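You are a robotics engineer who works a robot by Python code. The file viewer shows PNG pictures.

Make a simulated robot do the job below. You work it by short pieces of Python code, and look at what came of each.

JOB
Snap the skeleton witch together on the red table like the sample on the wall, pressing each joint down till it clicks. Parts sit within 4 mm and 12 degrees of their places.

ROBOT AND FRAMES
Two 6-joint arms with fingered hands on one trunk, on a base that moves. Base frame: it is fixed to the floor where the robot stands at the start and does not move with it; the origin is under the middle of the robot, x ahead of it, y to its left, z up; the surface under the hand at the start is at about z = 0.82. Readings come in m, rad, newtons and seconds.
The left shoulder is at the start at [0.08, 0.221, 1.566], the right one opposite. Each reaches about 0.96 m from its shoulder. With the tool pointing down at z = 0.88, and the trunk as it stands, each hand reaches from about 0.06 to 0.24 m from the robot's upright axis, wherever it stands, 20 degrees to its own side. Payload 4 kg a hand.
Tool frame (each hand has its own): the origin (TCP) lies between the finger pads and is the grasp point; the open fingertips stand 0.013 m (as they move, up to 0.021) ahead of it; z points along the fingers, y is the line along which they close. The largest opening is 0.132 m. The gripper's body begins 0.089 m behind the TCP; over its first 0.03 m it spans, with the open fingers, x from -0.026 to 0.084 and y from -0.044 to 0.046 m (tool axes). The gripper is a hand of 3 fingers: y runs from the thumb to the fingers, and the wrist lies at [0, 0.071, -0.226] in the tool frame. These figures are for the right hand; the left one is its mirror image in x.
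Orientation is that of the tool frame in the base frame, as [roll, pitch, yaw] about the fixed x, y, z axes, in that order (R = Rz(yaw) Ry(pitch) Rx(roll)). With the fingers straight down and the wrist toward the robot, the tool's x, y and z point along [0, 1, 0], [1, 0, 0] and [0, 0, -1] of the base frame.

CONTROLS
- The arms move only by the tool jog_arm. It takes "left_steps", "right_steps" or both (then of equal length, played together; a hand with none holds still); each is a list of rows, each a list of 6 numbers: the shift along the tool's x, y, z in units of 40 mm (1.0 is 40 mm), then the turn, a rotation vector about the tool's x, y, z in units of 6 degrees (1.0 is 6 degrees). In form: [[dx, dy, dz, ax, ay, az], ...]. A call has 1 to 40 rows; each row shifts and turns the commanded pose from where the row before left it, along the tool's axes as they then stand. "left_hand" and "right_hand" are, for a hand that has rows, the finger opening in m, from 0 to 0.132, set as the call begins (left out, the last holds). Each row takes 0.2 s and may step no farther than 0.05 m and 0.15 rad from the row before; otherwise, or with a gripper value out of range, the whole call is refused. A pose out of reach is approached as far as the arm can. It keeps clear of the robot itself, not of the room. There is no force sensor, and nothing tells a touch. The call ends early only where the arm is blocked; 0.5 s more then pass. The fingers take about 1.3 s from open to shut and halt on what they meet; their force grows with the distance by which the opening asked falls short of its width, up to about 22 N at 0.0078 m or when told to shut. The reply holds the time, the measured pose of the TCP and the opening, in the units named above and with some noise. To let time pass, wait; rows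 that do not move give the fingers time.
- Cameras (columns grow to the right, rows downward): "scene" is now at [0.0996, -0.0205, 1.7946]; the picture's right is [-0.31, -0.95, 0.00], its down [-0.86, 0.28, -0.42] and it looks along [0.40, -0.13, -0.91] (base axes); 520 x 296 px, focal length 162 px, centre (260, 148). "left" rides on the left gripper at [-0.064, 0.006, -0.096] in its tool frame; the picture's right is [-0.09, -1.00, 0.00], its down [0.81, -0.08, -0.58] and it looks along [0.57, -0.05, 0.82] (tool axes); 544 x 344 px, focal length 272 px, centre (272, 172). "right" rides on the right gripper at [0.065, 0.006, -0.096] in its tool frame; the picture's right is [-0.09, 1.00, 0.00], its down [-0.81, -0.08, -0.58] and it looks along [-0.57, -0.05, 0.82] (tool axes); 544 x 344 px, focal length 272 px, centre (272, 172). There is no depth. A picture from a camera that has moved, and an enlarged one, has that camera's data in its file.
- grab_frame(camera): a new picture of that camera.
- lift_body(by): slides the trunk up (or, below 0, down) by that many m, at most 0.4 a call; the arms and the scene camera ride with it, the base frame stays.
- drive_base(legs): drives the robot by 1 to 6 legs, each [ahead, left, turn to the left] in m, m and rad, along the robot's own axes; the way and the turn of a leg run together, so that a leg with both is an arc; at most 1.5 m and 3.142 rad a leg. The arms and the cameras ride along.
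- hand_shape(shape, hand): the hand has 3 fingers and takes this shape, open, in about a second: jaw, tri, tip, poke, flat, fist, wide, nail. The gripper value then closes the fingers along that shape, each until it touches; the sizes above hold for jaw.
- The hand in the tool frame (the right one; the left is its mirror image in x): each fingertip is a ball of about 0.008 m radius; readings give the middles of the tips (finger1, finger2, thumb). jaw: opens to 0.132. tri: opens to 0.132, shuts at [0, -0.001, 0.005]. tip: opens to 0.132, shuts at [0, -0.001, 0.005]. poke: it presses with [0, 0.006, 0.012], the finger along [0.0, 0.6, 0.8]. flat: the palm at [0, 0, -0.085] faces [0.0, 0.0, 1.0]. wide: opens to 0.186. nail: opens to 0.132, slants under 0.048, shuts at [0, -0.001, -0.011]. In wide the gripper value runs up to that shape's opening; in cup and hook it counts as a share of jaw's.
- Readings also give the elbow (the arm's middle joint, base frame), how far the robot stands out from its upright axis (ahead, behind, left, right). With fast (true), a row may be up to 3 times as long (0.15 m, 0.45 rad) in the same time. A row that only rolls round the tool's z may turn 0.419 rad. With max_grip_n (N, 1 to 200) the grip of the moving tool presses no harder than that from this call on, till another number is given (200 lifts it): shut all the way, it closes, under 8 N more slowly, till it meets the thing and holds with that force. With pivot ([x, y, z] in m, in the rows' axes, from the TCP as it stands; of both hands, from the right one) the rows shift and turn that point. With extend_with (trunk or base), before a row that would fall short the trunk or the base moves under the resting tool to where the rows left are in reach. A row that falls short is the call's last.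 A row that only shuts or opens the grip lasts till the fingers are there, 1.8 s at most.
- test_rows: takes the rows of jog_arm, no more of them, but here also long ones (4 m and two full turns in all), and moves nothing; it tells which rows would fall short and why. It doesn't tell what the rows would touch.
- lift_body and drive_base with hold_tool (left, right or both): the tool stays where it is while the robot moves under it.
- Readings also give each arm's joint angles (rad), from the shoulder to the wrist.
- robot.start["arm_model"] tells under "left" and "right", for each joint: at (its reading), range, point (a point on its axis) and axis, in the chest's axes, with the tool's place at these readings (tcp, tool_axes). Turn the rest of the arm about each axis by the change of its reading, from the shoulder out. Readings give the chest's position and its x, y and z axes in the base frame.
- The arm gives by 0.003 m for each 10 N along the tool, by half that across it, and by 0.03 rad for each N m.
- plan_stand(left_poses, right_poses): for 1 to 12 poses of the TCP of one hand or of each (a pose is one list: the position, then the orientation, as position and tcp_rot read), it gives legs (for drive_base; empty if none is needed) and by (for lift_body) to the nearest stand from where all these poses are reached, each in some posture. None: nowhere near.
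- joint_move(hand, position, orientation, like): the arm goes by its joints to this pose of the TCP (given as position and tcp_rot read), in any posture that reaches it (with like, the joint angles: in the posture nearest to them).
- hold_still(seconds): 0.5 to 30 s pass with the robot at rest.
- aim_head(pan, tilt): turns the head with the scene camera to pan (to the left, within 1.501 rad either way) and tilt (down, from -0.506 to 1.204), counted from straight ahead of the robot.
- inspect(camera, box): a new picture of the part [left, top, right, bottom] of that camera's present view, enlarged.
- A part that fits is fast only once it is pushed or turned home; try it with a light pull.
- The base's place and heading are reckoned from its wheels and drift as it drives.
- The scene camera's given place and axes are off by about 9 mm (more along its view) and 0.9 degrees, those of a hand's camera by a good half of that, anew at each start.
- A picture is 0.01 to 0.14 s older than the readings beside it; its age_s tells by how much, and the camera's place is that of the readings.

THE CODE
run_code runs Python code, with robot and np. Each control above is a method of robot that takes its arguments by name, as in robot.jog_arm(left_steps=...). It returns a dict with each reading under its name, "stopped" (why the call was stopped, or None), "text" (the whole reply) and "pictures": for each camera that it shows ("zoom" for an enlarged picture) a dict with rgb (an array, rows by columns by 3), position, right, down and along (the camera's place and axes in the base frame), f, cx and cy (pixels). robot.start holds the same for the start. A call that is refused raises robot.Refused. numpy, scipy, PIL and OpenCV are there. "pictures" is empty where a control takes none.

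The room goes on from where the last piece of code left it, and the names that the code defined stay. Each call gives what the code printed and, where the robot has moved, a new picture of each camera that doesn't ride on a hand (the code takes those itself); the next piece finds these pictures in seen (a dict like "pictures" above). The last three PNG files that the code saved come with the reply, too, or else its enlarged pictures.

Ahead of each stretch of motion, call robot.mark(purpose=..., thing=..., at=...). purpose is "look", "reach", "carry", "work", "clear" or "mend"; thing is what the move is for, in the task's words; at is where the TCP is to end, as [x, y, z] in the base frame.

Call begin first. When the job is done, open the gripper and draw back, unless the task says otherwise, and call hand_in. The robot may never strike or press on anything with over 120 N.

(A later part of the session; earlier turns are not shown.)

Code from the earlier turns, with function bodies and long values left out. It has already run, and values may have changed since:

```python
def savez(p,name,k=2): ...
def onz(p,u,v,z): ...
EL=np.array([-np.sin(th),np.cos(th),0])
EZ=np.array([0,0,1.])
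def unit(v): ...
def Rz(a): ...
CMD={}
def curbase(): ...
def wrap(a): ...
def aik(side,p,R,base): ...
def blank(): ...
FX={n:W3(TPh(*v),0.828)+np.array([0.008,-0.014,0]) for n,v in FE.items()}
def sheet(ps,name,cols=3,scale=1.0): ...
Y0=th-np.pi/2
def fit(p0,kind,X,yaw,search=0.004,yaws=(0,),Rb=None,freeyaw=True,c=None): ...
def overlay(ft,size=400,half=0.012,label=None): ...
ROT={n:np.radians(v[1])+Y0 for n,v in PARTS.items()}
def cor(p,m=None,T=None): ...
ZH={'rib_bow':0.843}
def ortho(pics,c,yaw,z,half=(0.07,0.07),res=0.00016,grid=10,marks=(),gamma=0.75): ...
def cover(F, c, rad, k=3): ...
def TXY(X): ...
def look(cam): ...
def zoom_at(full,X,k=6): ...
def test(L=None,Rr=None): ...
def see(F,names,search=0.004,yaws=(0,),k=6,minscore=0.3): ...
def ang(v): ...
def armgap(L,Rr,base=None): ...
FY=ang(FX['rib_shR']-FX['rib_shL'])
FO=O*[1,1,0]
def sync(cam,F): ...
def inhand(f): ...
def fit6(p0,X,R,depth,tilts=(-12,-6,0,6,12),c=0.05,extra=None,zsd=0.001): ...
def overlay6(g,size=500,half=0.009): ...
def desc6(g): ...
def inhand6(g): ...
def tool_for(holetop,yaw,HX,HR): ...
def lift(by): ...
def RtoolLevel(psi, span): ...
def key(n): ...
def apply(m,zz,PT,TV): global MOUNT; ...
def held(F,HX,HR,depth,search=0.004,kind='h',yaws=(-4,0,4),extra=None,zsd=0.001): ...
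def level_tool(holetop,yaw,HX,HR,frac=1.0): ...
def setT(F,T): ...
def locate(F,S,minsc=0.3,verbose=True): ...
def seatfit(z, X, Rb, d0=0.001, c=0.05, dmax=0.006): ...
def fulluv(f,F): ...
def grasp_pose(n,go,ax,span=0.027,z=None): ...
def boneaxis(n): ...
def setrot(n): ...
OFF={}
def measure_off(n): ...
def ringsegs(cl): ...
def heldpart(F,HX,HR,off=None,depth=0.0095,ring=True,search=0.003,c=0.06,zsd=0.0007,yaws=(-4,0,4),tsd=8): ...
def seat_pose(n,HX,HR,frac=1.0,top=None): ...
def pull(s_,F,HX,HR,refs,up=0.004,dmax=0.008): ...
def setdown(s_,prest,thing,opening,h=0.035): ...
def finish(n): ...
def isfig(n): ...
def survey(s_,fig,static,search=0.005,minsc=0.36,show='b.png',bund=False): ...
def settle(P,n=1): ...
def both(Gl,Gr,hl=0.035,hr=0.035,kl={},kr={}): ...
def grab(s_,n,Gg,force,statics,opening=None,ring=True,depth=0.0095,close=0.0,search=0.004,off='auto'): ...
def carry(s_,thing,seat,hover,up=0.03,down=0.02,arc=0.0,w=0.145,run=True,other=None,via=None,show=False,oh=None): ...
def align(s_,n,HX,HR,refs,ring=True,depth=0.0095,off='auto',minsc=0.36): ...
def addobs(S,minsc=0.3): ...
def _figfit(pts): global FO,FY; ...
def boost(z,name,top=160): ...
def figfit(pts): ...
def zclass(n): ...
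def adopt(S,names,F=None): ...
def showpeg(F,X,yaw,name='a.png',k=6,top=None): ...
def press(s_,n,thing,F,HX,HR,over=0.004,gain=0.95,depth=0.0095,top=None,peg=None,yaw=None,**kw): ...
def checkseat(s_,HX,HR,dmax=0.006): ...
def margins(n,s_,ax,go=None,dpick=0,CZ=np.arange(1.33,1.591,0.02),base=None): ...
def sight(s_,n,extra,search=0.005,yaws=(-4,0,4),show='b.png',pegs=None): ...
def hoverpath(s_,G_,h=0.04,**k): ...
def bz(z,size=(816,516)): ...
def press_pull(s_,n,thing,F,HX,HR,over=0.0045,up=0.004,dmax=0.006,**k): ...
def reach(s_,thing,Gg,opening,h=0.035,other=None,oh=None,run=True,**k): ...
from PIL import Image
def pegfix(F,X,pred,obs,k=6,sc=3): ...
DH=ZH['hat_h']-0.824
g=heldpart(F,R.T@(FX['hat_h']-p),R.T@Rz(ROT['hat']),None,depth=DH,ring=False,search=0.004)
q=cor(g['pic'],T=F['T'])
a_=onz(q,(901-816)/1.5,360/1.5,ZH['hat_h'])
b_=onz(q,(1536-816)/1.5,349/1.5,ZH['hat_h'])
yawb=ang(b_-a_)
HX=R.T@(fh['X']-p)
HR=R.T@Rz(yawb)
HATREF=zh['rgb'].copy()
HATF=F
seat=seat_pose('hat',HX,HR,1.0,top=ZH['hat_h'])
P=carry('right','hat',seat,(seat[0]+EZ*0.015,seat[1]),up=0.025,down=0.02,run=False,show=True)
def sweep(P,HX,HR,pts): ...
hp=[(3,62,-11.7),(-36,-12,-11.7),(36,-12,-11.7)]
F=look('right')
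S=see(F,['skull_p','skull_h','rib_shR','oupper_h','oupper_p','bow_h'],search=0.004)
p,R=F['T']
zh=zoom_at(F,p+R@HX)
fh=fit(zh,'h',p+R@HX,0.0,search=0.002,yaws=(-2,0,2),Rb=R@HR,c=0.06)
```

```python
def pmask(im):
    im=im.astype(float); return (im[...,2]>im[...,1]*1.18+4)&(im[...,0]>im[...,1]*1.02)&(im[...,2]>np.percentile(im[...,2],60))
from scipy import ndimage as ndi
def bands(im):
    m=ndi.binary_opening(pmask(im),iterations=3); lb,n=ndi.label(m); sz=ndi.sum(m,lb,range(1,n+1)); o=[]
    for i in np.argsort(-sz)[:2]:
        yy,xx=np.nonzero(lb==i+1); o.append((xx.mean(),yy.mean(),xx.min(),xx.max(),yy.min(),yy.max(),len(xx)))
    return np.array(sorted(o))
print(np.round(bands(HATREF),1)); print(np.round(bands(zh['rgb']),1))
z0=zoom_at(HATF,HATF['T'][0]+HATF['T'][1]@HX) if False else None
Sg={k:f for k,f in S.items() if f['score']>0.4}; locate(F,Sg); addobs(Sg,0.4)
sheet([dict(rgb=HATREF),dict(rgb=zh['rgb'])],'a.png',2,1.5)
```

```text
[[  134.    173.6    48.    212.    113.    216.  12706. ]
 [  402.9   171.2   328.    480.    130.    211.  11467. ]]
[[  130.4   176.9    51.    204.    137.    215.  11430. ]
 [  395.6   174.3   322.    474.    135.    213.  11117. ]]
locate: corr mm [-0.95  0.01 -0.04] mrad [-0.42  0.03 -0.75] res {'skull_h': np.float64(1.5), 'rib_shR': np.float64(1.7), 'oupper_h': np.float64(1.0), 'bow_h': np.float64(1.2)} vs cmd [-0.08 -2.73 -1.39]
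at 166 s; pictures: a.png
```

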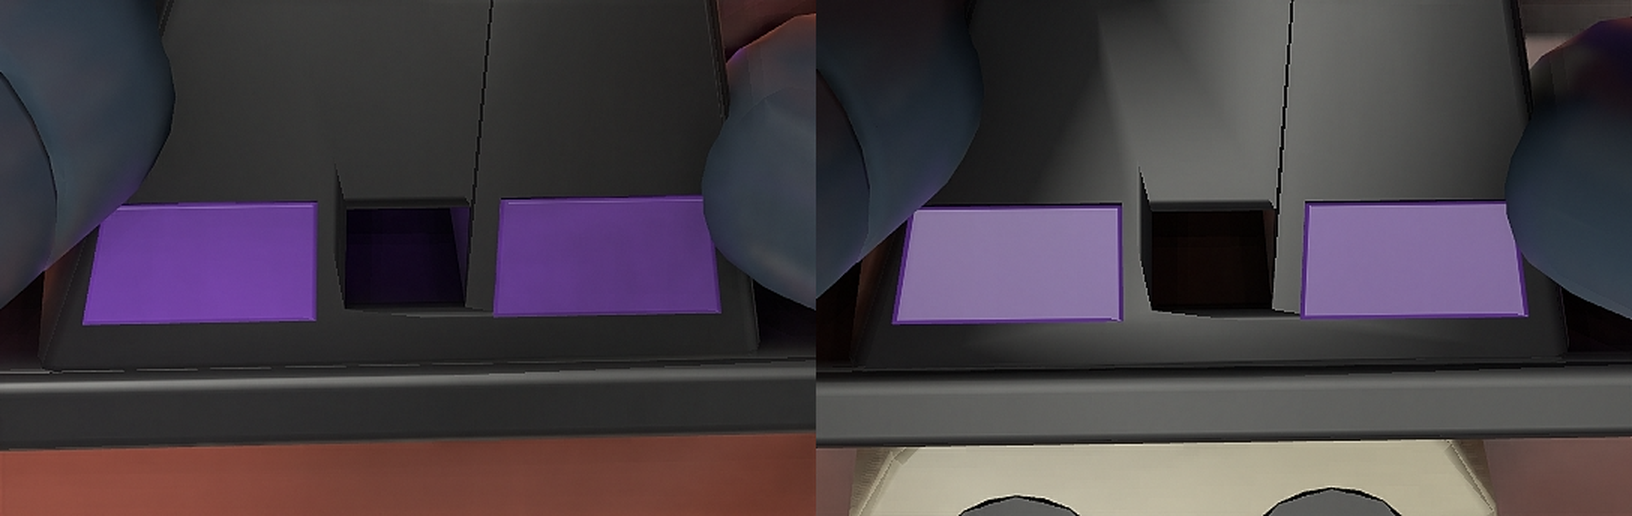

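```python
p,R=F['T']; q=cor(zh,T=F['T']); Xh=onz(q,264.3,174.5,(p+R@HX)[2]); HX=R.T@(Xh-p); print(np.round(HX*1e3,2))
bot=Xh-(R@HR)[:,2]*DH; print('peg-bottom',np.round((FX['skull_p']-bot)*1e3,2),np.degrees((R@HR)[:2,2]),np.degrees(wrap(ang((R@HR)[:,0])-FY)))
prest,cpress,x=press_pull('right','hat','hat',F,HX,HR,over=0.004,up=0.005,top=ZH['hat_h'],depth=DH)
```

```text
[-14.21  -3.52   1.95]
peg-bottom [  0.06   2.07 -10.29] [0.02855646 0.35241809] -0.47852470560059723
to seat mm 18.58 gap 10.29 shift [ 0.06  1.97 -0.  ] yaw 0.0
right t 167.4 pos [ 0.7539 -0.0647  0.8364] err mm [ 1.7 -2.5  4.2] rot deg [-0.26 -0.06 -0.36] open 0.0299 cz 1.5037
right fused-cmd mm [ 1.9 -2.2  4.4] deg [-0.24 -0.16 -0.45]
seat: peg top 3.94 mm under the rim, side -0.42 mm, sc 0.39, hole sc 0.67
right t 169.5 pos [ 0.7523 -0.0633  0.8401] err mm [ 0.1 -1.1 -1.1] rot deg [-0.31  0.   -0.36] open 0.03 cz 1.5009
right fused-cmd mm [ 0.5 -1.3 -1. ] deg [-0.35 -0.03 -0.35]
rose mm 3.6
seat: peg top 4.10 mm under the rim, side -0.26 mm, sc 0.36, hole sc 0.71
at 169 s; pictures: scene, a.png
```

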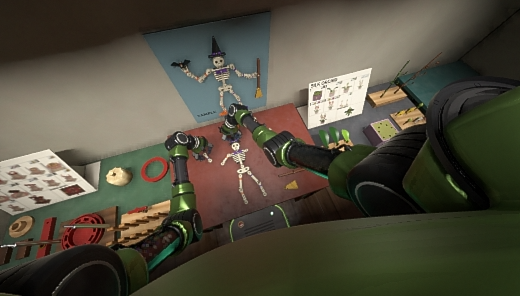

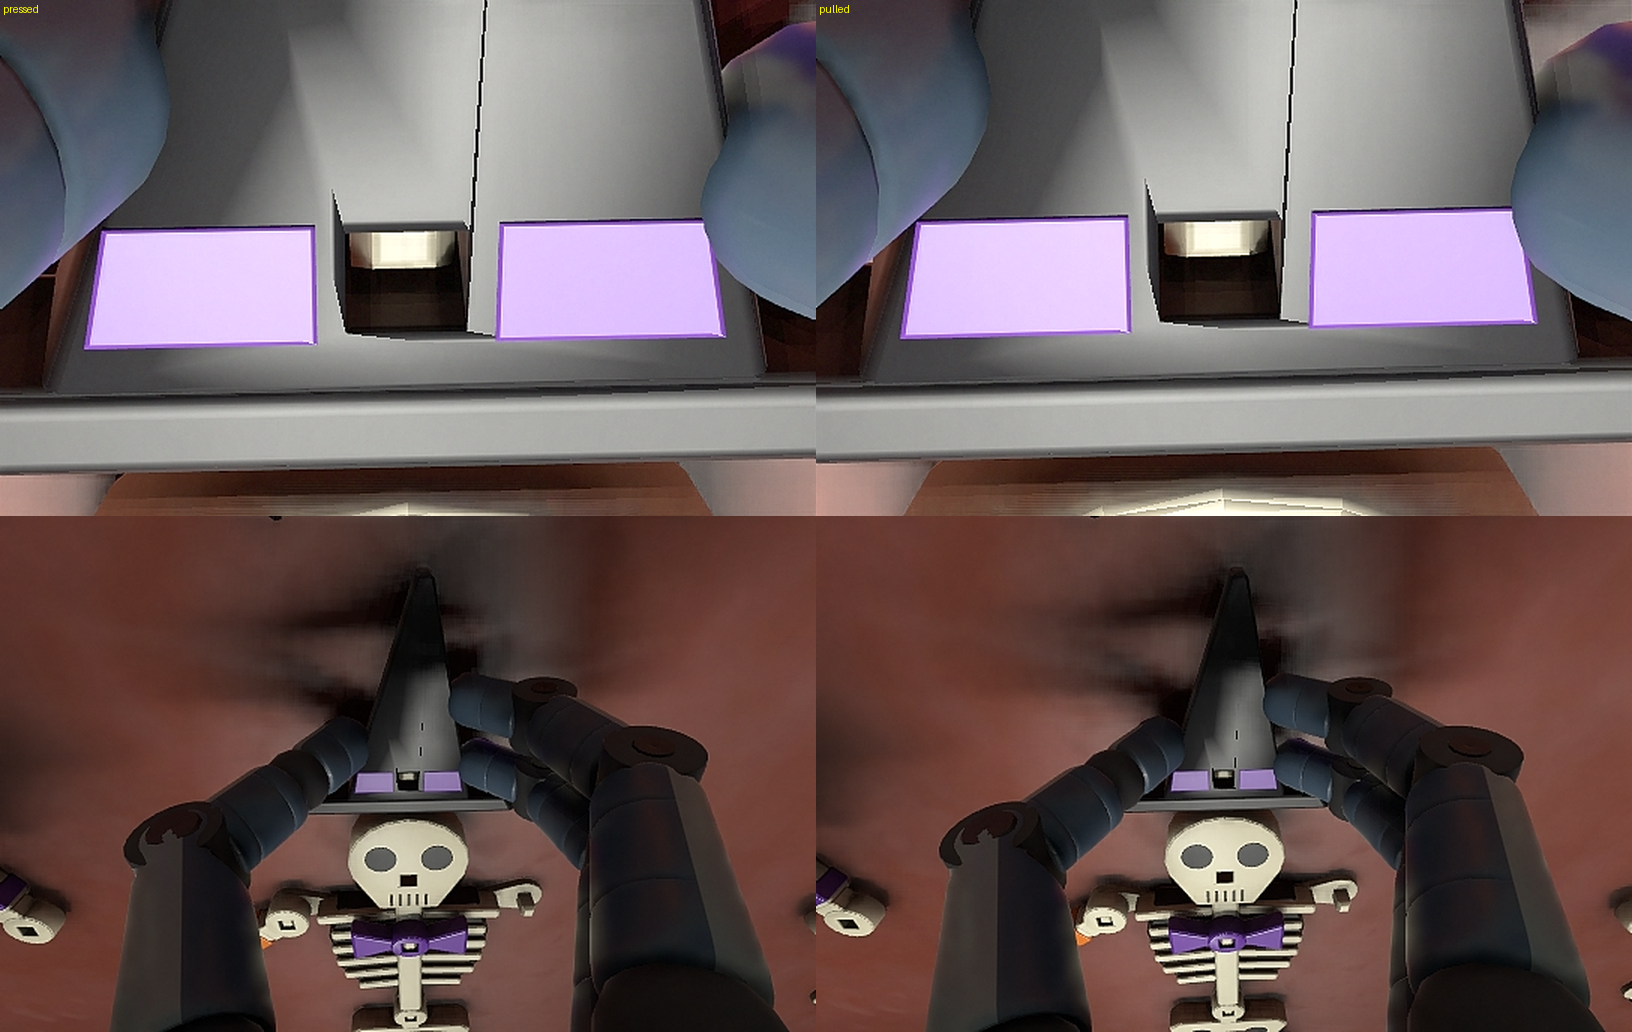

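```python
z=robot.inspect(camera='scene',box=[196,34,236,80])['pictures']['zoom']['rgb']; print(z.shape)
z=robot.inspect(camera='scene',box=[175,40,262,89])['pictures']['zoom']['rgb']
im=np.clip(255*(z/np.percentile(z,97))**0.6,0,255).astype(np.uint8)
Image.fromarray(im).crop((150,20,380,220)).resize((1380,1200),Image.BICUBIC).save('a.png')
FL=look('left'); savez(FL,'l.png')
F2=look('right'); p,R=F2['T']
zz=zoom_at(F2,p+R@(HX+HR@np.r_[0,-0.014,-0.004]),4); 
im=np.clip(255*(zz['rgb']/np.percentile(zz['rgb'],85))**0.6,0,255).astype(np.uint8); Image.fromarray(im).resize((1632,1032),Image.BICUBIC).save('b.png')
```

```text
(296, 520, 3)
left fused-cmd mm [ 2.3 -2.1 -2.1] deg [ 0.1   0.08 -0.17]
right fused-cmd mm [ 0.5 -1.3 -1. ] deg [-0.35 -0.03 -0.35]
at 169 s; pictures: a.png, l.png, b.png
```

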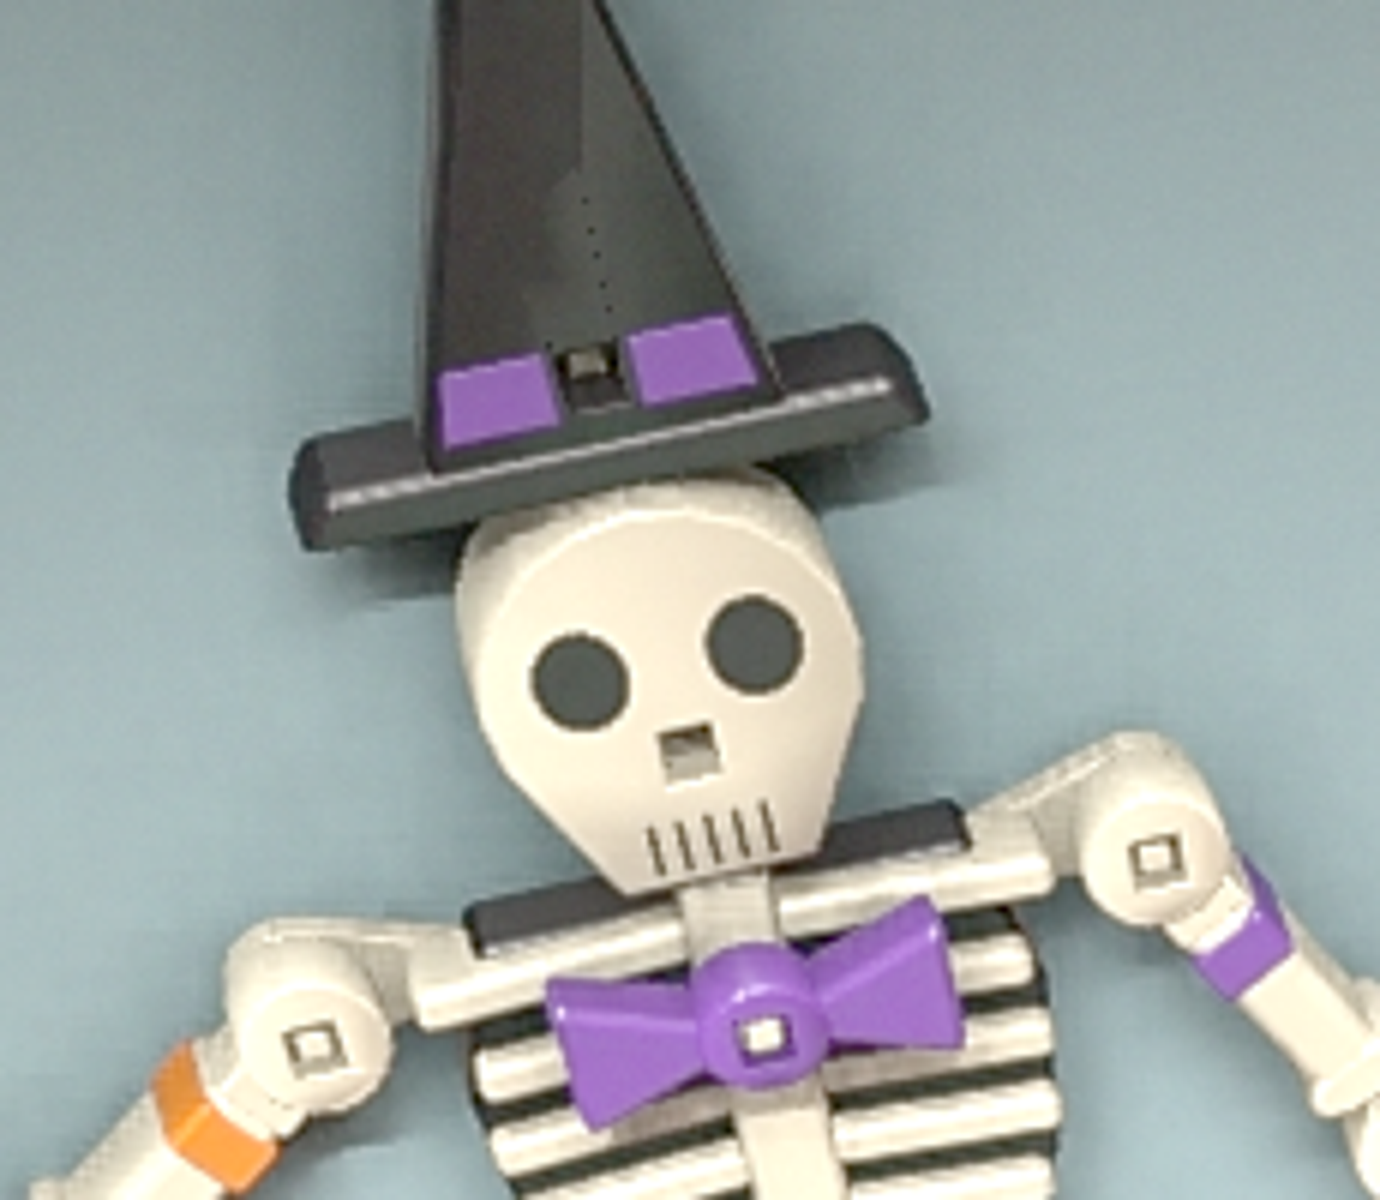

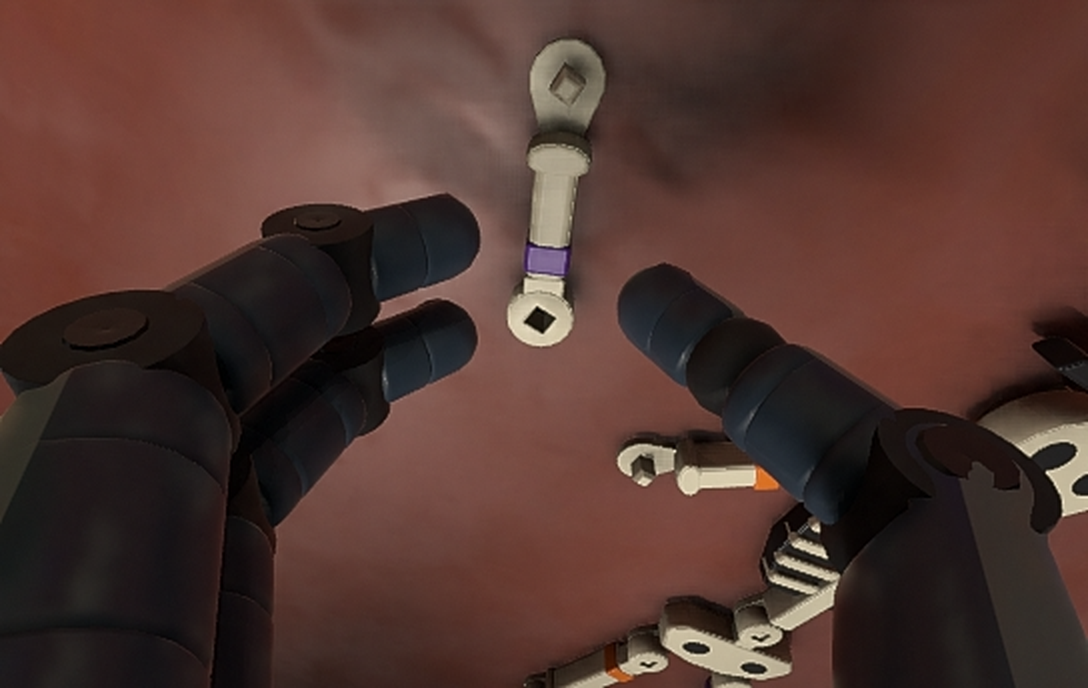

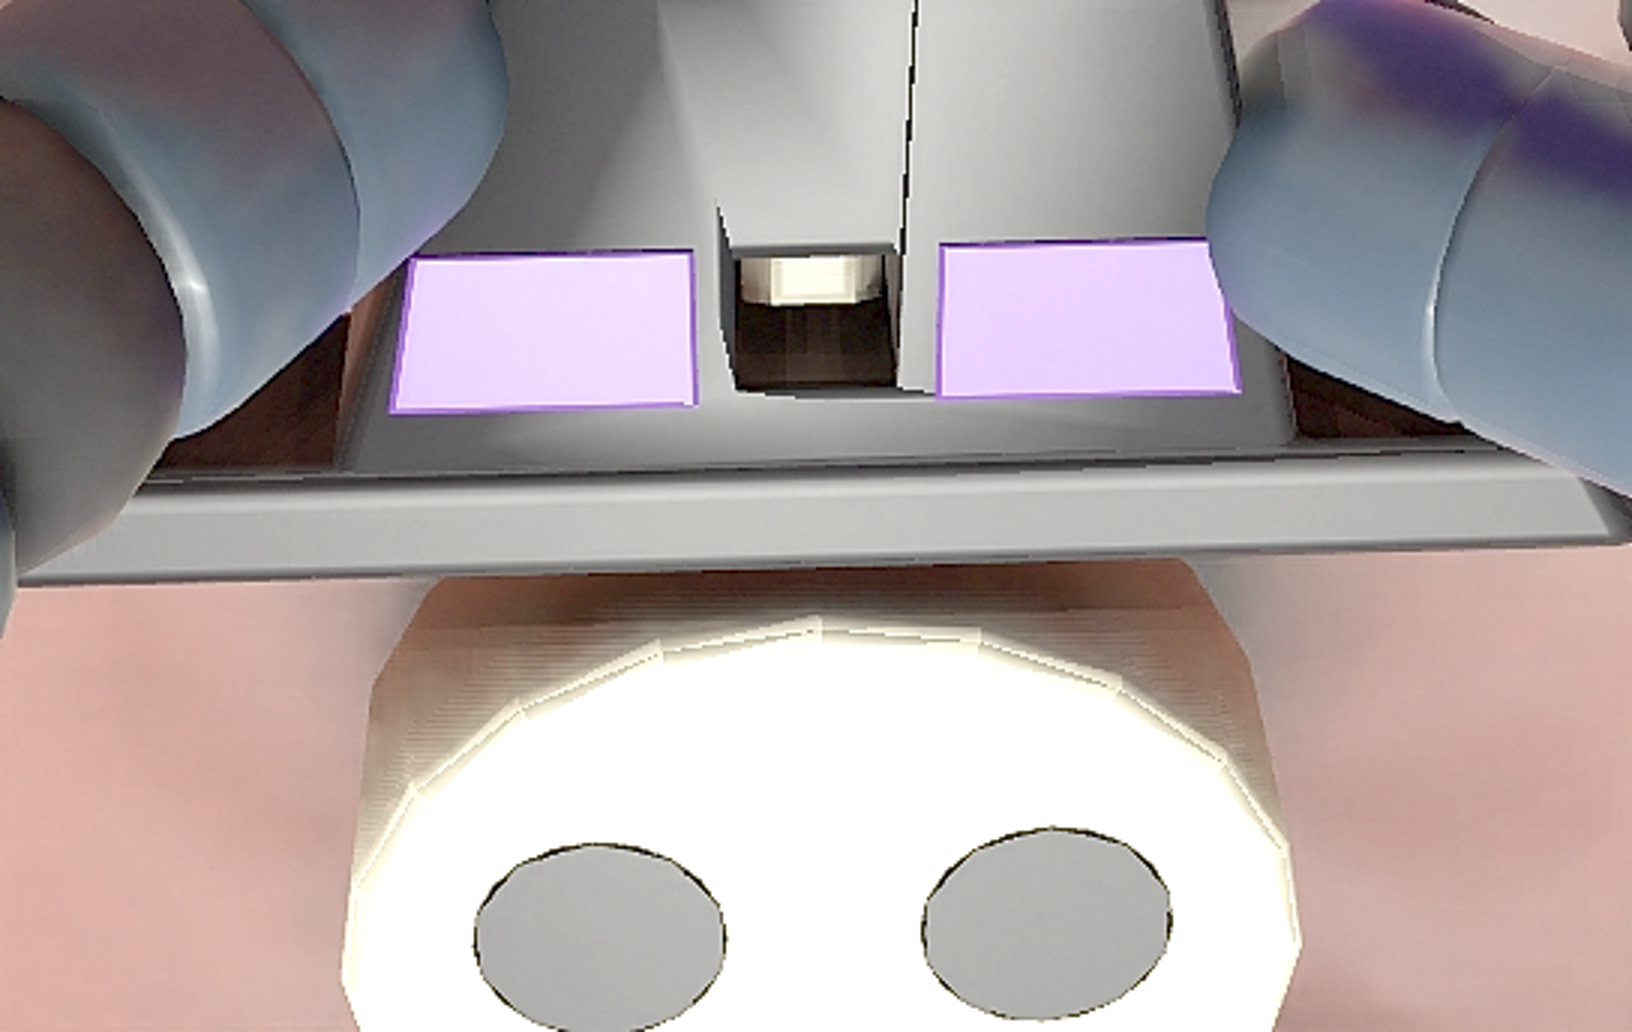

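```python
S=see(F2,['skull_h','rib_shR','oupper_h','bow_h','pelvis_h','pupper_h','pfore_h','phand_h'],search=0.006)
C=cor(F2)['position']
for n,f in S.items():
    d=f['X']-FX[n]; v=(FX[n]-C); tn=np.linalg.norm(v[:2])/-v[2]; print(n,'along view mm %.2f -> rise %.2f'%(d[:2]@unit(v[:2])*1e3,d[:2]@unit(v[:2])*1e3/tn))
# sample peg depth
z=robot.inspect(camera='scene',box=[175,40,262,89])['pictures']['zoom']; 
acc=np.mean([robot.inspect(camera='scene',box=[175,40,262,89])['pictures']['zoom']['rgb'].astype(float) for i in range(4)],0)
im=np.clip(255*(acc/np.percentile(acc,97))**0.5,0,255).astype(np.uint8)
Image.fromarray(im).crop((218,65,278,100)).resize((1440,840),Image.BICUBIC).save('a.png')
```

```text
skull_h sc 0.83 d mm [-1.83  1.6   0.  ] yaw 0.9
rib_shR sc 0.40 d mm [-1.78  0.07  0.  ] yaw 2.2
oupper_h sc 0.65 d mm [-2.71  1.93  0.  ] yaw 1.4
bow_h sc 0.69 d mm [-2.87  1.24  0.  ] yaw 1.2
pelvis_h sc 0.61 d mm [-2.57 -0.58  0.  ] yaw 0.6
pupper_h sc 0.64 d mm [-0.45  0.38  0.  ] yaw 175.0
skull_h along view mm 2.13 -> rise 1.87
rib_shR along view mm 1.77 -> rise 1.22
oupper_h along view mm 3.32 -> rise 2.33
bow_h along view mm 3.08 -> rise 1.99
pelvis_h along view mm 2.36 -> rise 1.09
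pupper_h along view mm 0.55 -> rise 0.29
at 169 s; pictures: a.png
```

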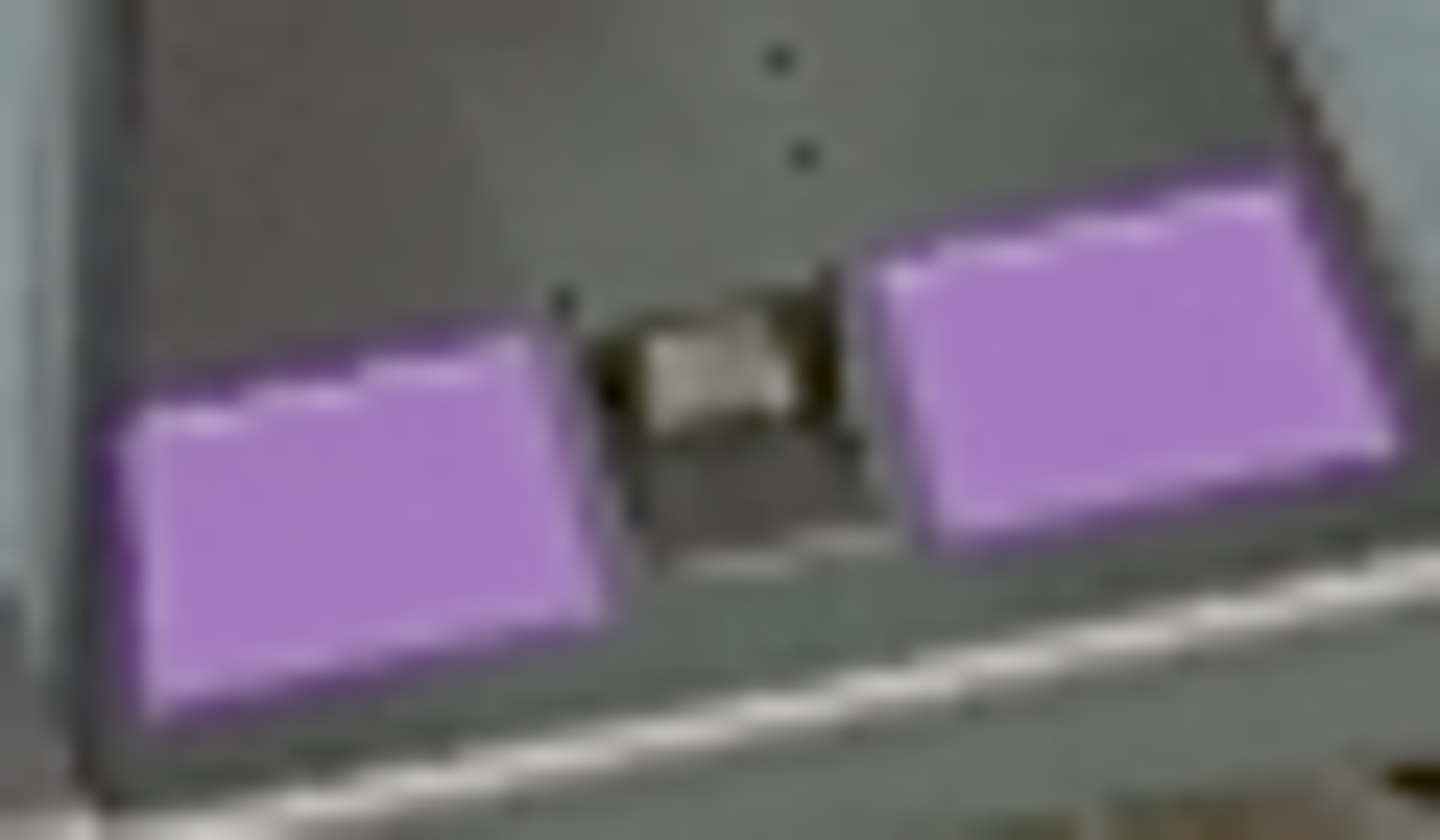

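```python
setdown('right',prest+EZ*0.002,'hat',0.05,0.04); finish('hat'); ZH['hat_h']=0.8362; FX['hat_h'][2]=0.8362
F,S=survey('right',['skull_h','rib_shR','oupper_h','bow_h','pelvis_h'],['pupper_h','pfore_h','phand_h'],bund=True); CMD['right']=F['T']
FL,SL=sight('left','pupper',['oupper_p','pelvis_h','othigh_h','pthigh_h'],show='a.png')
savez(FL,'l.png')
```

```text
right t 170.1 pos [ 0.7519 -0.0654  0.8397] err mm [-0.3 -3.2  1.8] rot deg [-0.31  0.   -0.36] open 0.03 cz 1.501
right t 172.4 pos [ 0.7527 -0.0647  0.8778] err mm [ 0.5 -2.5 -0.1] rot deg [-0.31  0.   -0.36] open 0.0496 cz 1.5009
figure at [-139.7  649.9] yaw 0.17 {'rib_shL': [0.0, 0.0], 'rib_neck': [0.0, 0.0]}
right fused-cmd mm [ 0.5 -2.4 -0.4] deg [-0.34 -0.06 -0.42]
skull_h sc 0.83 d mm [ 0.91 -0.8   0.  ] yaw 0.6
rib_shR sc 0.47 d mm [ 1.52 -1.44  0.  ] yaw 1.7
oupper_h sc 0.70 d mm [-0.14 -1.21  0.  ] yaw 1.4
bow_h sc 0.72 d mm [ 0.57 -1.34  0.  ] yaw 0.4
pelvis_h sc 0.64 d mm [ 0.4  -2.79  0.  ] yaw 1.1
pupper_h sc 0.67 d mm [ 0.34 -1.37  0.  ] yaw 174.6
phand_h sc 0.72 d mm [ 0.18 -0.33  0.  ] yaw -15.3
left [ 8.48 -0.17  7.13] [0.21 0.12 0.15] sd [0.24 0.25 0.62] [0.06 0.06 0.06]
right [  0.38  -2.09 -12.02] [0.1  0.19 0.23] sd [0.29 0.33 0.66] [0.07 0.08 0.07]
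{'bow_h': (0.8295, 0.7), 'hat_h': (0.8324, 0.7), 'peg': (0.8323, 0.6), 'rib_bow': (0.8432, 0.7), 'ring': (0.8334, 0.6), 'skull_h': (0.8385, 0.6)}
rms mm 0.031800439041376666 tips 0.8008004807962498 view rms 0.32000296466042866 0.014726418172876692
[('pshin_p', 'left', 68.2, [-0.0, 0.12]), ('rib_shR', 'left', 8.4, [0.02, 0.11]), ('rib_bow', 'left', 6.2, [0.1, -0.03]), ('rib_shL', 'left', 6.2, [-0.1, -0.04])]
figure at [-139.   650.4] yaw 1.11 {'skull_h': [0.2, -0.05], 'rib_shR': [0.03, -0.06], 'oupper_h': [0.05, 0.05], 'bow_h': [-0.09, 0.01], 'pelvis_h': [-0.19, 0.06]}
left fused-cmd mm [ 2.2 -2.1 -2.1] deg [ 0.1   0.08 -0.17]
pupper_h sc 0.73 d mm [ 0.2  -0.93  0.  ] yaw 175.1
pupper_p sc 0.33 d mm [ 0.43 -0.99  0.  ] yaw 175.5
oupper_p sc 0.47 d mm [ 0.42 -0.74  0.  ] yaw 1.4
pelvis_h sc 0.61 d mm [ 0.25 -0.96  0.  ] yaw 0.9
othigh_h sc 0.57 d mm [ 0.27 -0.86  0.  ] yaw 1.1
locate: corr mm [-0.21  0.88  0.08] mrad [ 0.13 -0.12 -0.14] res {'pupper_h': np.float64(0.5), 'oupper_p': np.float64(1.0), 'pelvis_h': np.float64(0.5), 'othigh_h': np.float64(0.2)} vs cmd [ 2.01 -1.21 -2.05]
squares yaw 175.32 offset by squares [ 28.76 -52.36] by sample [ 30.1 -52. ] angle diff -1.29
peg offset [ 28.76 -52.36  -1.14]
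at 172 s; pictures: scene, b.png, a.png, l.png
```

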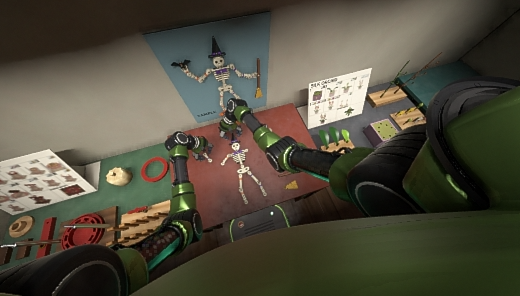

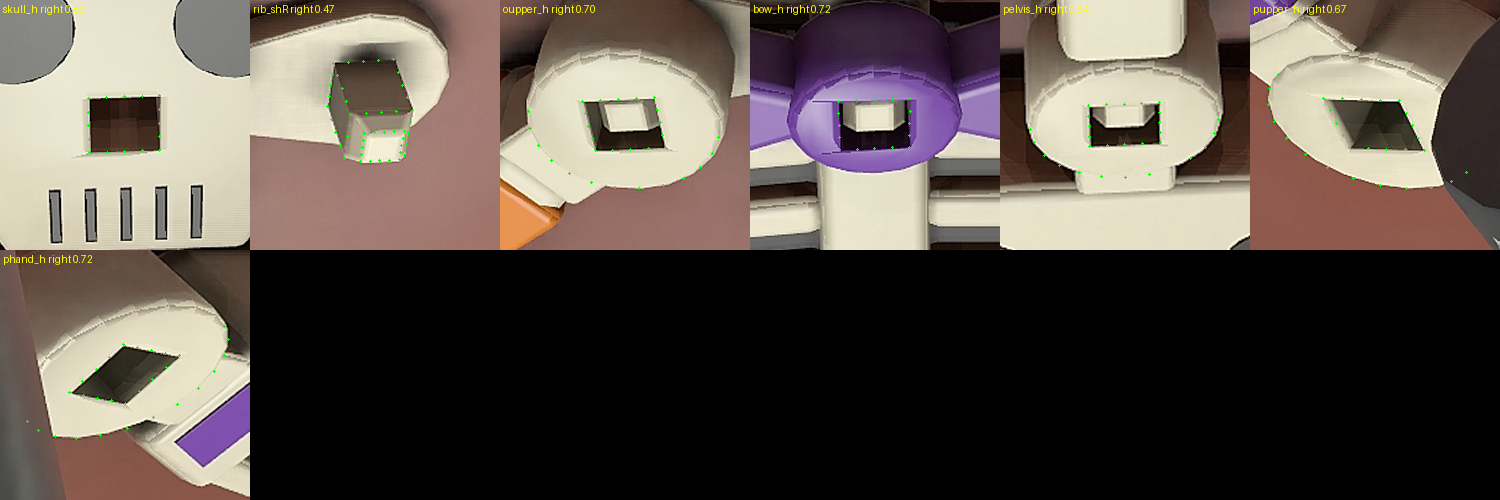

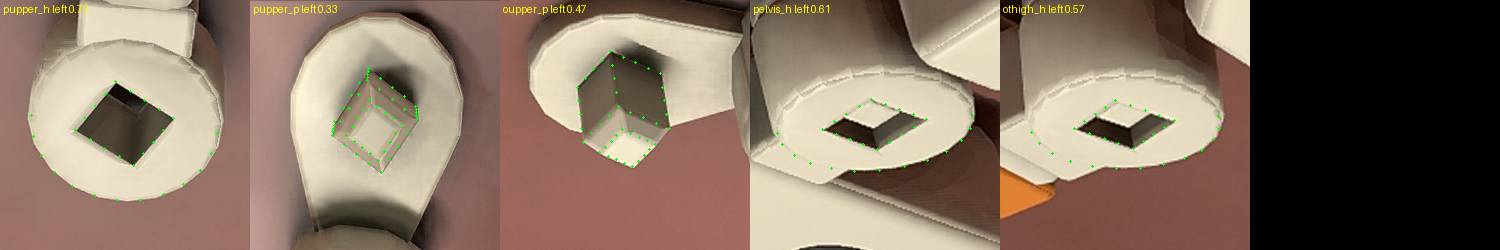

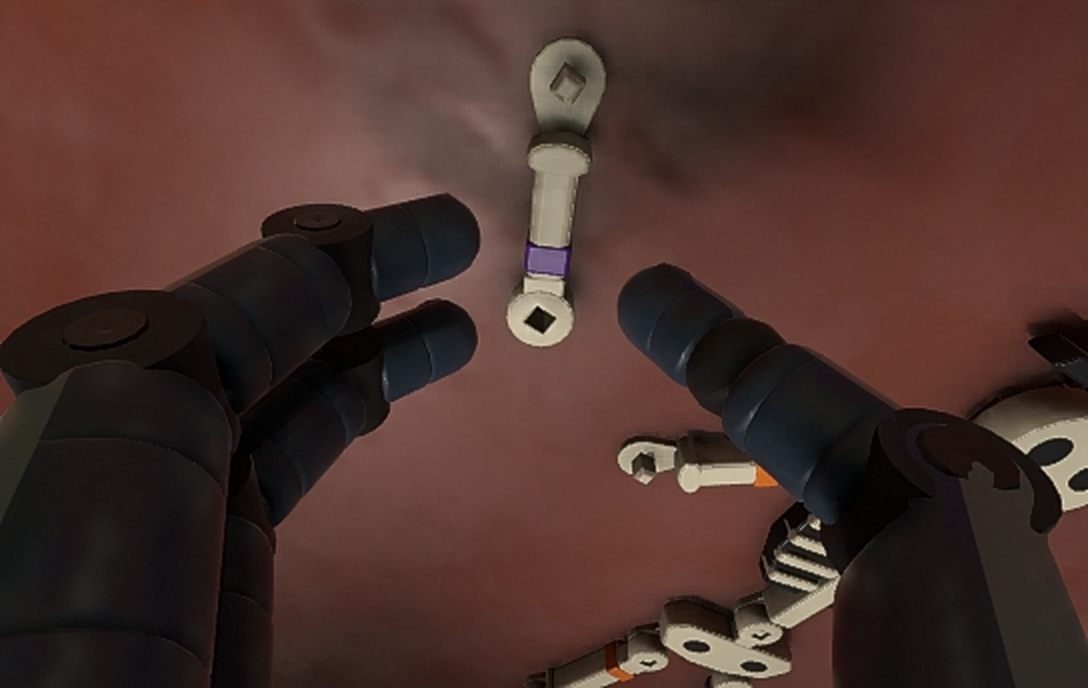

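```python
u3,a3=boneaxis('pupper'); n3=np.array([-u3[1],u3[0]])
def tips(o,u,go,half,side=1):
    n=np.array([-u[1],u[0]])*side; c=np.array(o)+u*go
    return [(*(c+u*12.4+n*(half+8)),8),(*(c-u*12.4+n*(half+8)),8),(*(c-n*(half+8)),8)]
A=ortho(cover(FL,FX['pupper_h']+Rz(ROT['pupper'])@np.r_[u3*0.03,0],0.045),FX['pupper_h']+Rz(ROT['pupper'])@np.r_[u3*0.03,0],ROT['pupper']+np.radians(a3),0.8325,(0.045,0.03),0.00012,marks=tips((-30,0),np.array([1.,0]),24,5.5))
c=FO+Rz(FY)@np.r_[0.05,-0.03,0]
B=ortho(cover(F,c,0.05),c,FY,0.834,(0.045,0.045),0.00012,marks=tips((3.9,30),u3,24,5.5)+tips((3.9,30),u3,24,11))
sheet([A,B],'a.png',2)
```

```text
at 172 s; pictures: a.png
```

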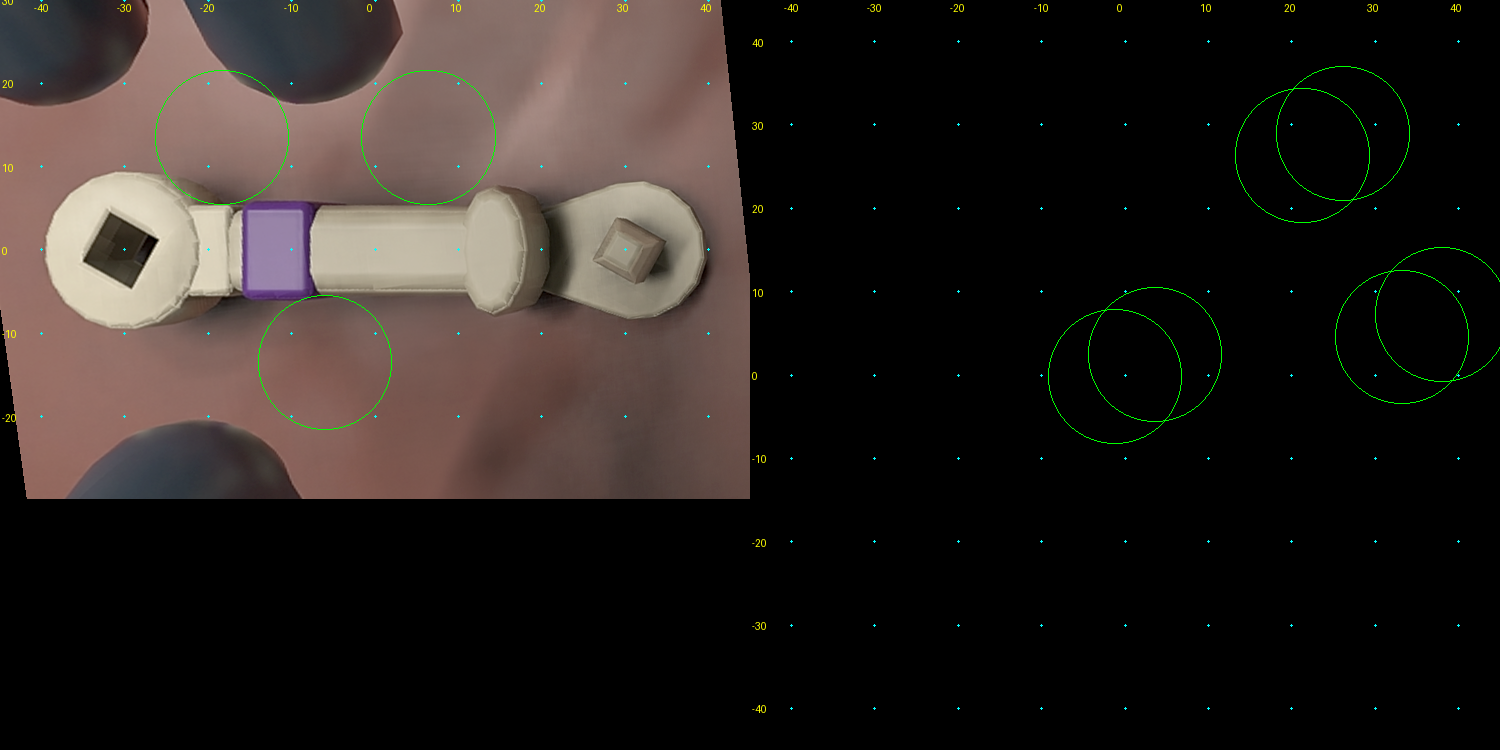

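```python
c[2]=0.834
B=ortho(cover(F,c,0.05),c,FY,0.834,(0.045,0.045),0.00012,marks=tips((3.9,30),u3,24.5,5.5)+tips((3.9,30),u3,24.5,11))
sheet([B],'a.png',1)
```

```text
at 172 s; pictures: a.png
```

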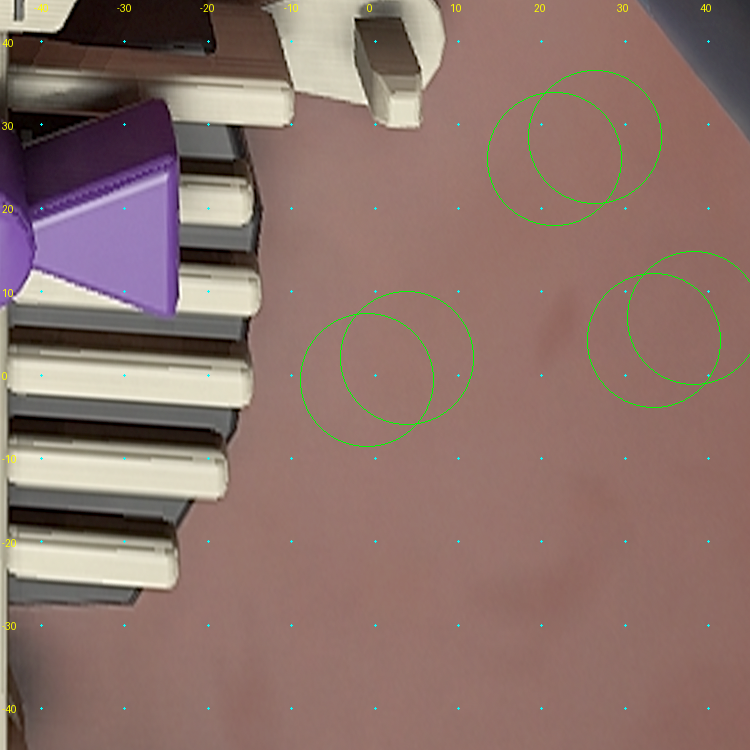

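```python
Gu=grasp_pose('pupper',u3*24.5,a3+180,z=0.8352)
robot.mark(purpose='reach',thing='purple upper arm',at=[float(x) for x in Gu[0]])
F,g=grab('left','pupper',Gu,14,['oupper_p','pelvis_h','othigh_h'],opening=0.025)
HX,HR=inhand6(g)
seat=seat_pose('pupper',HX,HR,0.8); print([round(aik('left',seat[0]+EZ*dz,seat[1],curbase())[1],2) for dz in (0.015,0,-0.004)])
u4,a4=boneaxis('pfore'); setrot('pfore'); Gf=grasp_pose('pfore',u4*22,a4)
PR=hoverpath('right',Gf,0.04,up=0.02)
P=carry('left','purple upper arm',seat,(seat[0]+EZ*0.015,seat[1]),up=0.04,down=0.02,other=PR,run=False,show=True)
print(test(P,PR))
sweep(P,HX,HR,[(0,0,-9.5),(OFF['pupper'][0]*1e3*1.15,OFF['pupper'][1]*1e3*1.15,-12.5)])
```

```text
left t 173.6 pos [0.7339 0.1233 0.8354] err mm [0.5 0.1 0.2] rot deg [-0.09 -0.01  0.38] open 0.0253 cz 1.5009
left t 175.0 pos [0.7338 0.1233 0.8353] err mm [0.4 0.1 0.1] rot deg [-0.09 -0.01  0.38] open 0.0103 cz 1.5009
[[-0.0123, 0.0093, 0.0038], [0.0121, 0.0097, 0.0051], [0.0, -0.0125, 0.0027]]
left fused-cmd mm [ 0.3 -0.   0.6] deg [-0.12 -0.04  0.36]
oupper_p sc 0.40 d mm [-0.07  0.02  0.  ] yaw 2.5
locate: corr mm [ 0.05 -0.03 -0.02] mrad [ 0. -0.  0.] res {'oupper_p': np.float64(0.0)} vs cmd [ 0.36 -0.06  0.58]
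TCP z 0.8358
sc 1.40 top(tool) [25.04 -0.56  1.32] bottom(tool) [24.99 -0.95 10.81] lean toward tool x,y deg [0.3 2.4] world z 0.8344 yaw 174.7
[np.float64(0.1), np.float64(0.01), np.float64(-0.03)]
pfore len 54.88 (fig 55.82) rot 116.81
right rows 8 min margin 0.38 max dq 0.08 zmin 0.875 wall 0.063 qend [ 0.17  0.34  0.    1.17  0.64 -1.63  1.39]
left rows 25 min margin 0.07 max dq 0.20 zmin 0.853 wall 0.134 qend [-0.67  0.65  0.    0.58 -0.23 -1.87 -0.35]
rows 29 gap 0.028 max tilt 17
[[-314, 674, 839], [-314, 674, 847], [-312, 674, 862], [-306, 673, 870], [-299, 671, 874], [-289, 670, 876], [-279, 668, 878], [-269, 666, 878], [-257, 664, 879], [-245, 662, 879], [-233, 659, 879], [-221, 657, 879], [-209, 655, 879], [-196, 653, 878], [-184, 651, 878], [-172, 648, 877], [-160, 646, 876], [-148, 644, 875], [-136, 642, 874], [-124, 640, 873], [-113, 638, 872], [-103, 636, 870], [-93, 634, 869], [-85, 633, 867], [-78, 631, 864], [-74, 631, 861], [-72, 630, 853], [-72, 630, 850], [-72, 630, 850]]
True
0 [(-303, 651, np.float64(7.4)), (-330, 714, np.float64(4.7))]
1 [(-303, 651, np.float64(15.4)), (-330, 714, np.float64(12.7))]
2 [(-301, 651, np.float64(30.6)), (-328, 714, np.float64(27.9))]
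3 [(-297, 649, np.float64(38.2)), (-318, 714, np.float64(35.3))]
4 [(-293, 646, np.float64(42.1)), (-305, 714, np.float64(38.9))]
5 [(-287, 644, np.float64(44.6)), (-289, 713, np.float64(41.0))]
6 [(-280, 642, np.float64(46.1)), (-273, 710, np.float64(42.4))]
7 [(-273, 641, np.float64(47.1)), (-256, 707, np.float64(43.3))]
8 [(-265, 640, np.float64(47.6)), (-239, 703, np.float64(43.9))]
9 [(-256, 639, np.float64(47.6)), (-222, 698, np.float64(44.4))]
10 [(-247, 639, np.float64(47.3)), (-205, 693, np.float64(44.9))]
11 [(-237, 639, np.float64(46.6)), (-188, 687, np.float64(45.6))]
12 [(-227, 639, np.float64(45.6)), (-172, 680, np.float64(46.3))]
13 [(-217, 640, np.float64(44.5)), (-156, 673, np.float64(47.0))]
14 [(-206, 641, np.float64(43.3)), (-142, 666, np.float64(47.5))]
15 [(-195, 643, np.float64(42.2)), (-128, 658, np.float64(47.5))]
16 [(-183, 644, np.float64(41.3)), (-115, 651, np.float64(47.2))]
17 [(-171, 646, np.float64(40.6)), (-103, 643, np.float64(46.2))]
18 [(-159, 647, np.float64(40.1)), (-91, 635, np.float64(44.3))]
19 [(-146, 649, np.float64(39.7)), (-81, 627, np.float64(41.8))]
20 [(-134, 650, np.float64(39.2)), (-72, 620, np.float64(39.1))]
21 [(-122, 651, np.float64(38.6)), (-64, 613, np.float64(36.1))]
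22 [(-110, 652, np.float64(37.6)), (-59, 606, np.float64(33.0))]
23 [(-100, 652, np.float64(35.9)), (-55, 600, np.float64(30.1))]
24 [(-92, 652, np.float64(33.4)), (-53, 595, np.float64(27.6))]
25 [(-86, 652, np.float64(29.5)), (-52, 592, np.float64(25.1))]
26 [(-85, 651, np.float64(20.9)), (-50, 591, np.float64(18.0))]
27 [(-85, 651, np.float64(17.9)), (-50, 591, np.float64(15.0))]
28 [(-85, 651, np.float64(17.9)), (-50, 591, np.float64(15.0))]
at 175 s; pictures: scene, l.png, a.png
```

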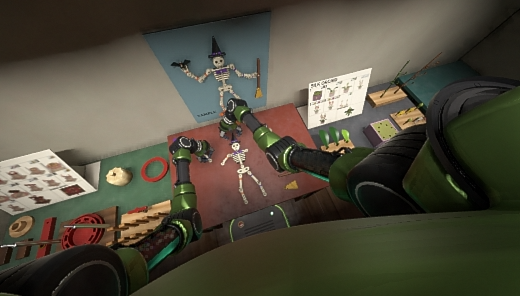

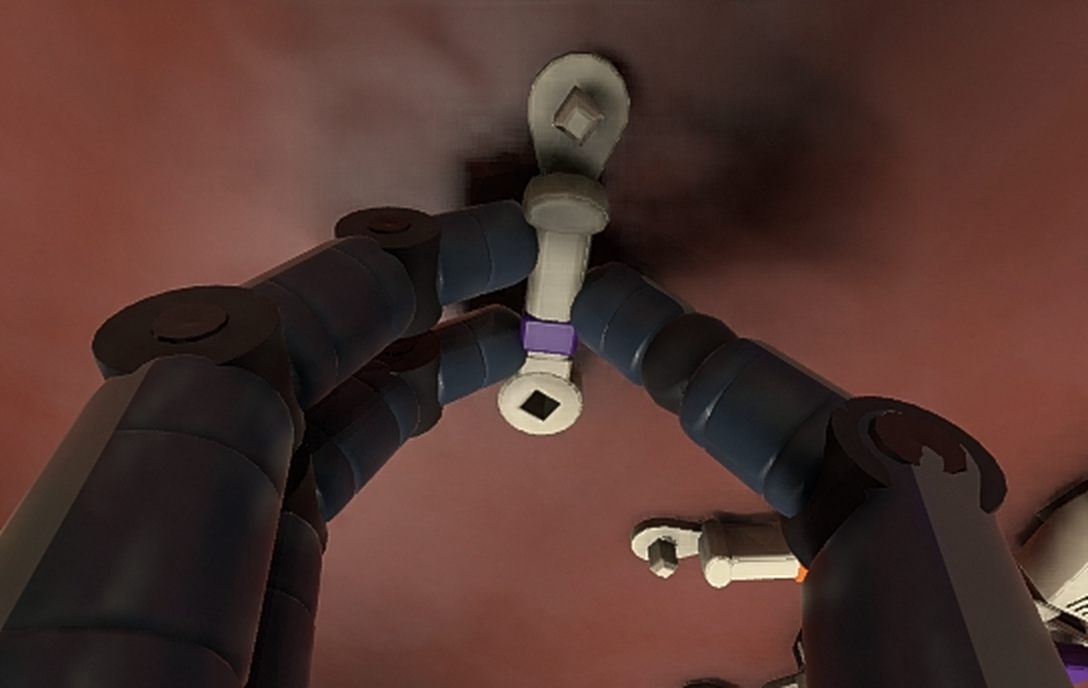

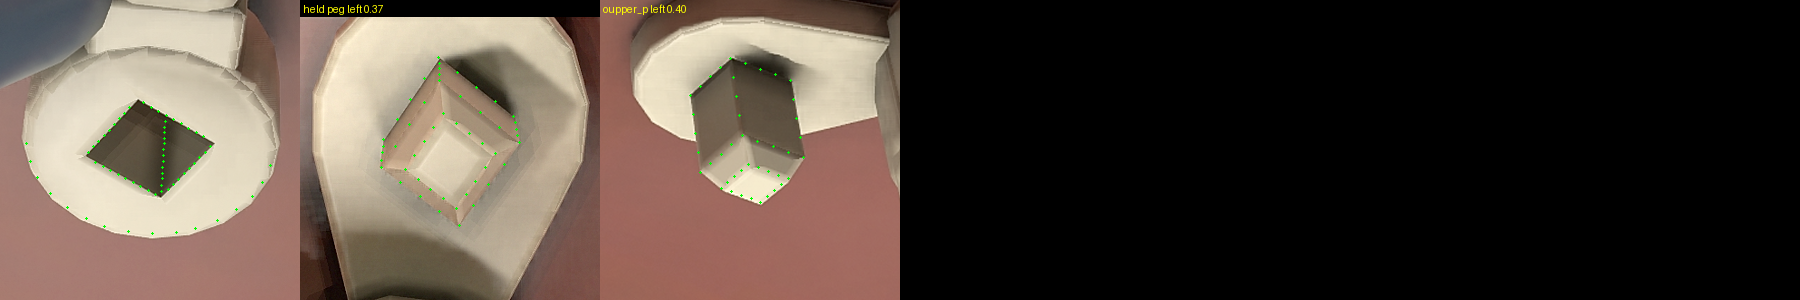

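```python
for fr in (1.0,1.4,1.8,2.2):
    s_=seat_pose('pupper',HX,HR,fr); print(fr,[round(aik('left',s_[0]+EZ*dz,s_[1],curbase())[1],2) for dz in (0.015,0,-0.004)])
seat=seat_pose('pupper',HX,HR,1.7)
P=carry('left','purple upper arm',seat,(seat[0]+EZ*0.015,seat[1]),up=0.04,down=0.02,other=PR,run=False)
n=len(P); PRn=PR+[PR[-1]]*(n-len(PR)); print([round(armgap([a],[b]),3) for a,b in zip(P,PRn)])
for dx,h in ((0.0,0.04),(0.02,0.04),(0.04,0.04),(0.03,0.06)):
    print(dx,h,armgap([seat],[(Gf[0]+EZ*h-EL*dx,Gf[1])]))
blank()
```

```text
1.0 [np.float64(0.12), np.float64(0.03), np.float64(0.0)]
1.4 [np.float64(0.15), np.float64(0.06), np.float64(0.04)]
1.8 [np.float64(0.14), np.float64(0.1), np.float64(0.07)]
2.2 [np.float64(0.14), np.float64(0.13), np.float64(0.11)]
left rows 24 min margin 0.08 max dq 0.17 zmin 0.853 wall 0.135 qend [-0.67  0.6   0.    0.69 -0.23 -1.88 -0.36]
rows 28 gap 0.036 max tilt 18
[np.float64(0.069), np.float64(0.095), np.float64(0.123), np.float64(0.153), np.float64(0.181), np.float64(0.21), np.float64(0.23), np.float64(0.236), np.float64(0.229), np.float64(0.223), np.float64(0.203), np.float64(0.185), np.float64(0.169), np.float64(0.156), np.float64(0.145), np.float64(0.137), np.float64(0.131), np.float64(0.127), np.float64(0.124), np.float64(0.12), np.float64(0.107), np.float64(0.093), np.float64(0.082), np.float64(0.071), np.float64(0.054), np.float64(0.037), np.float64(0.036), np.float64(0.036)]
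0.0 0.04 0.02808360597395225
0.02 0.04 0.04447293968687342
0.04 0.04 0.06162953111932447
0.03 0.06 0.046053449646531616
at 175 s; pictures: _.png
```

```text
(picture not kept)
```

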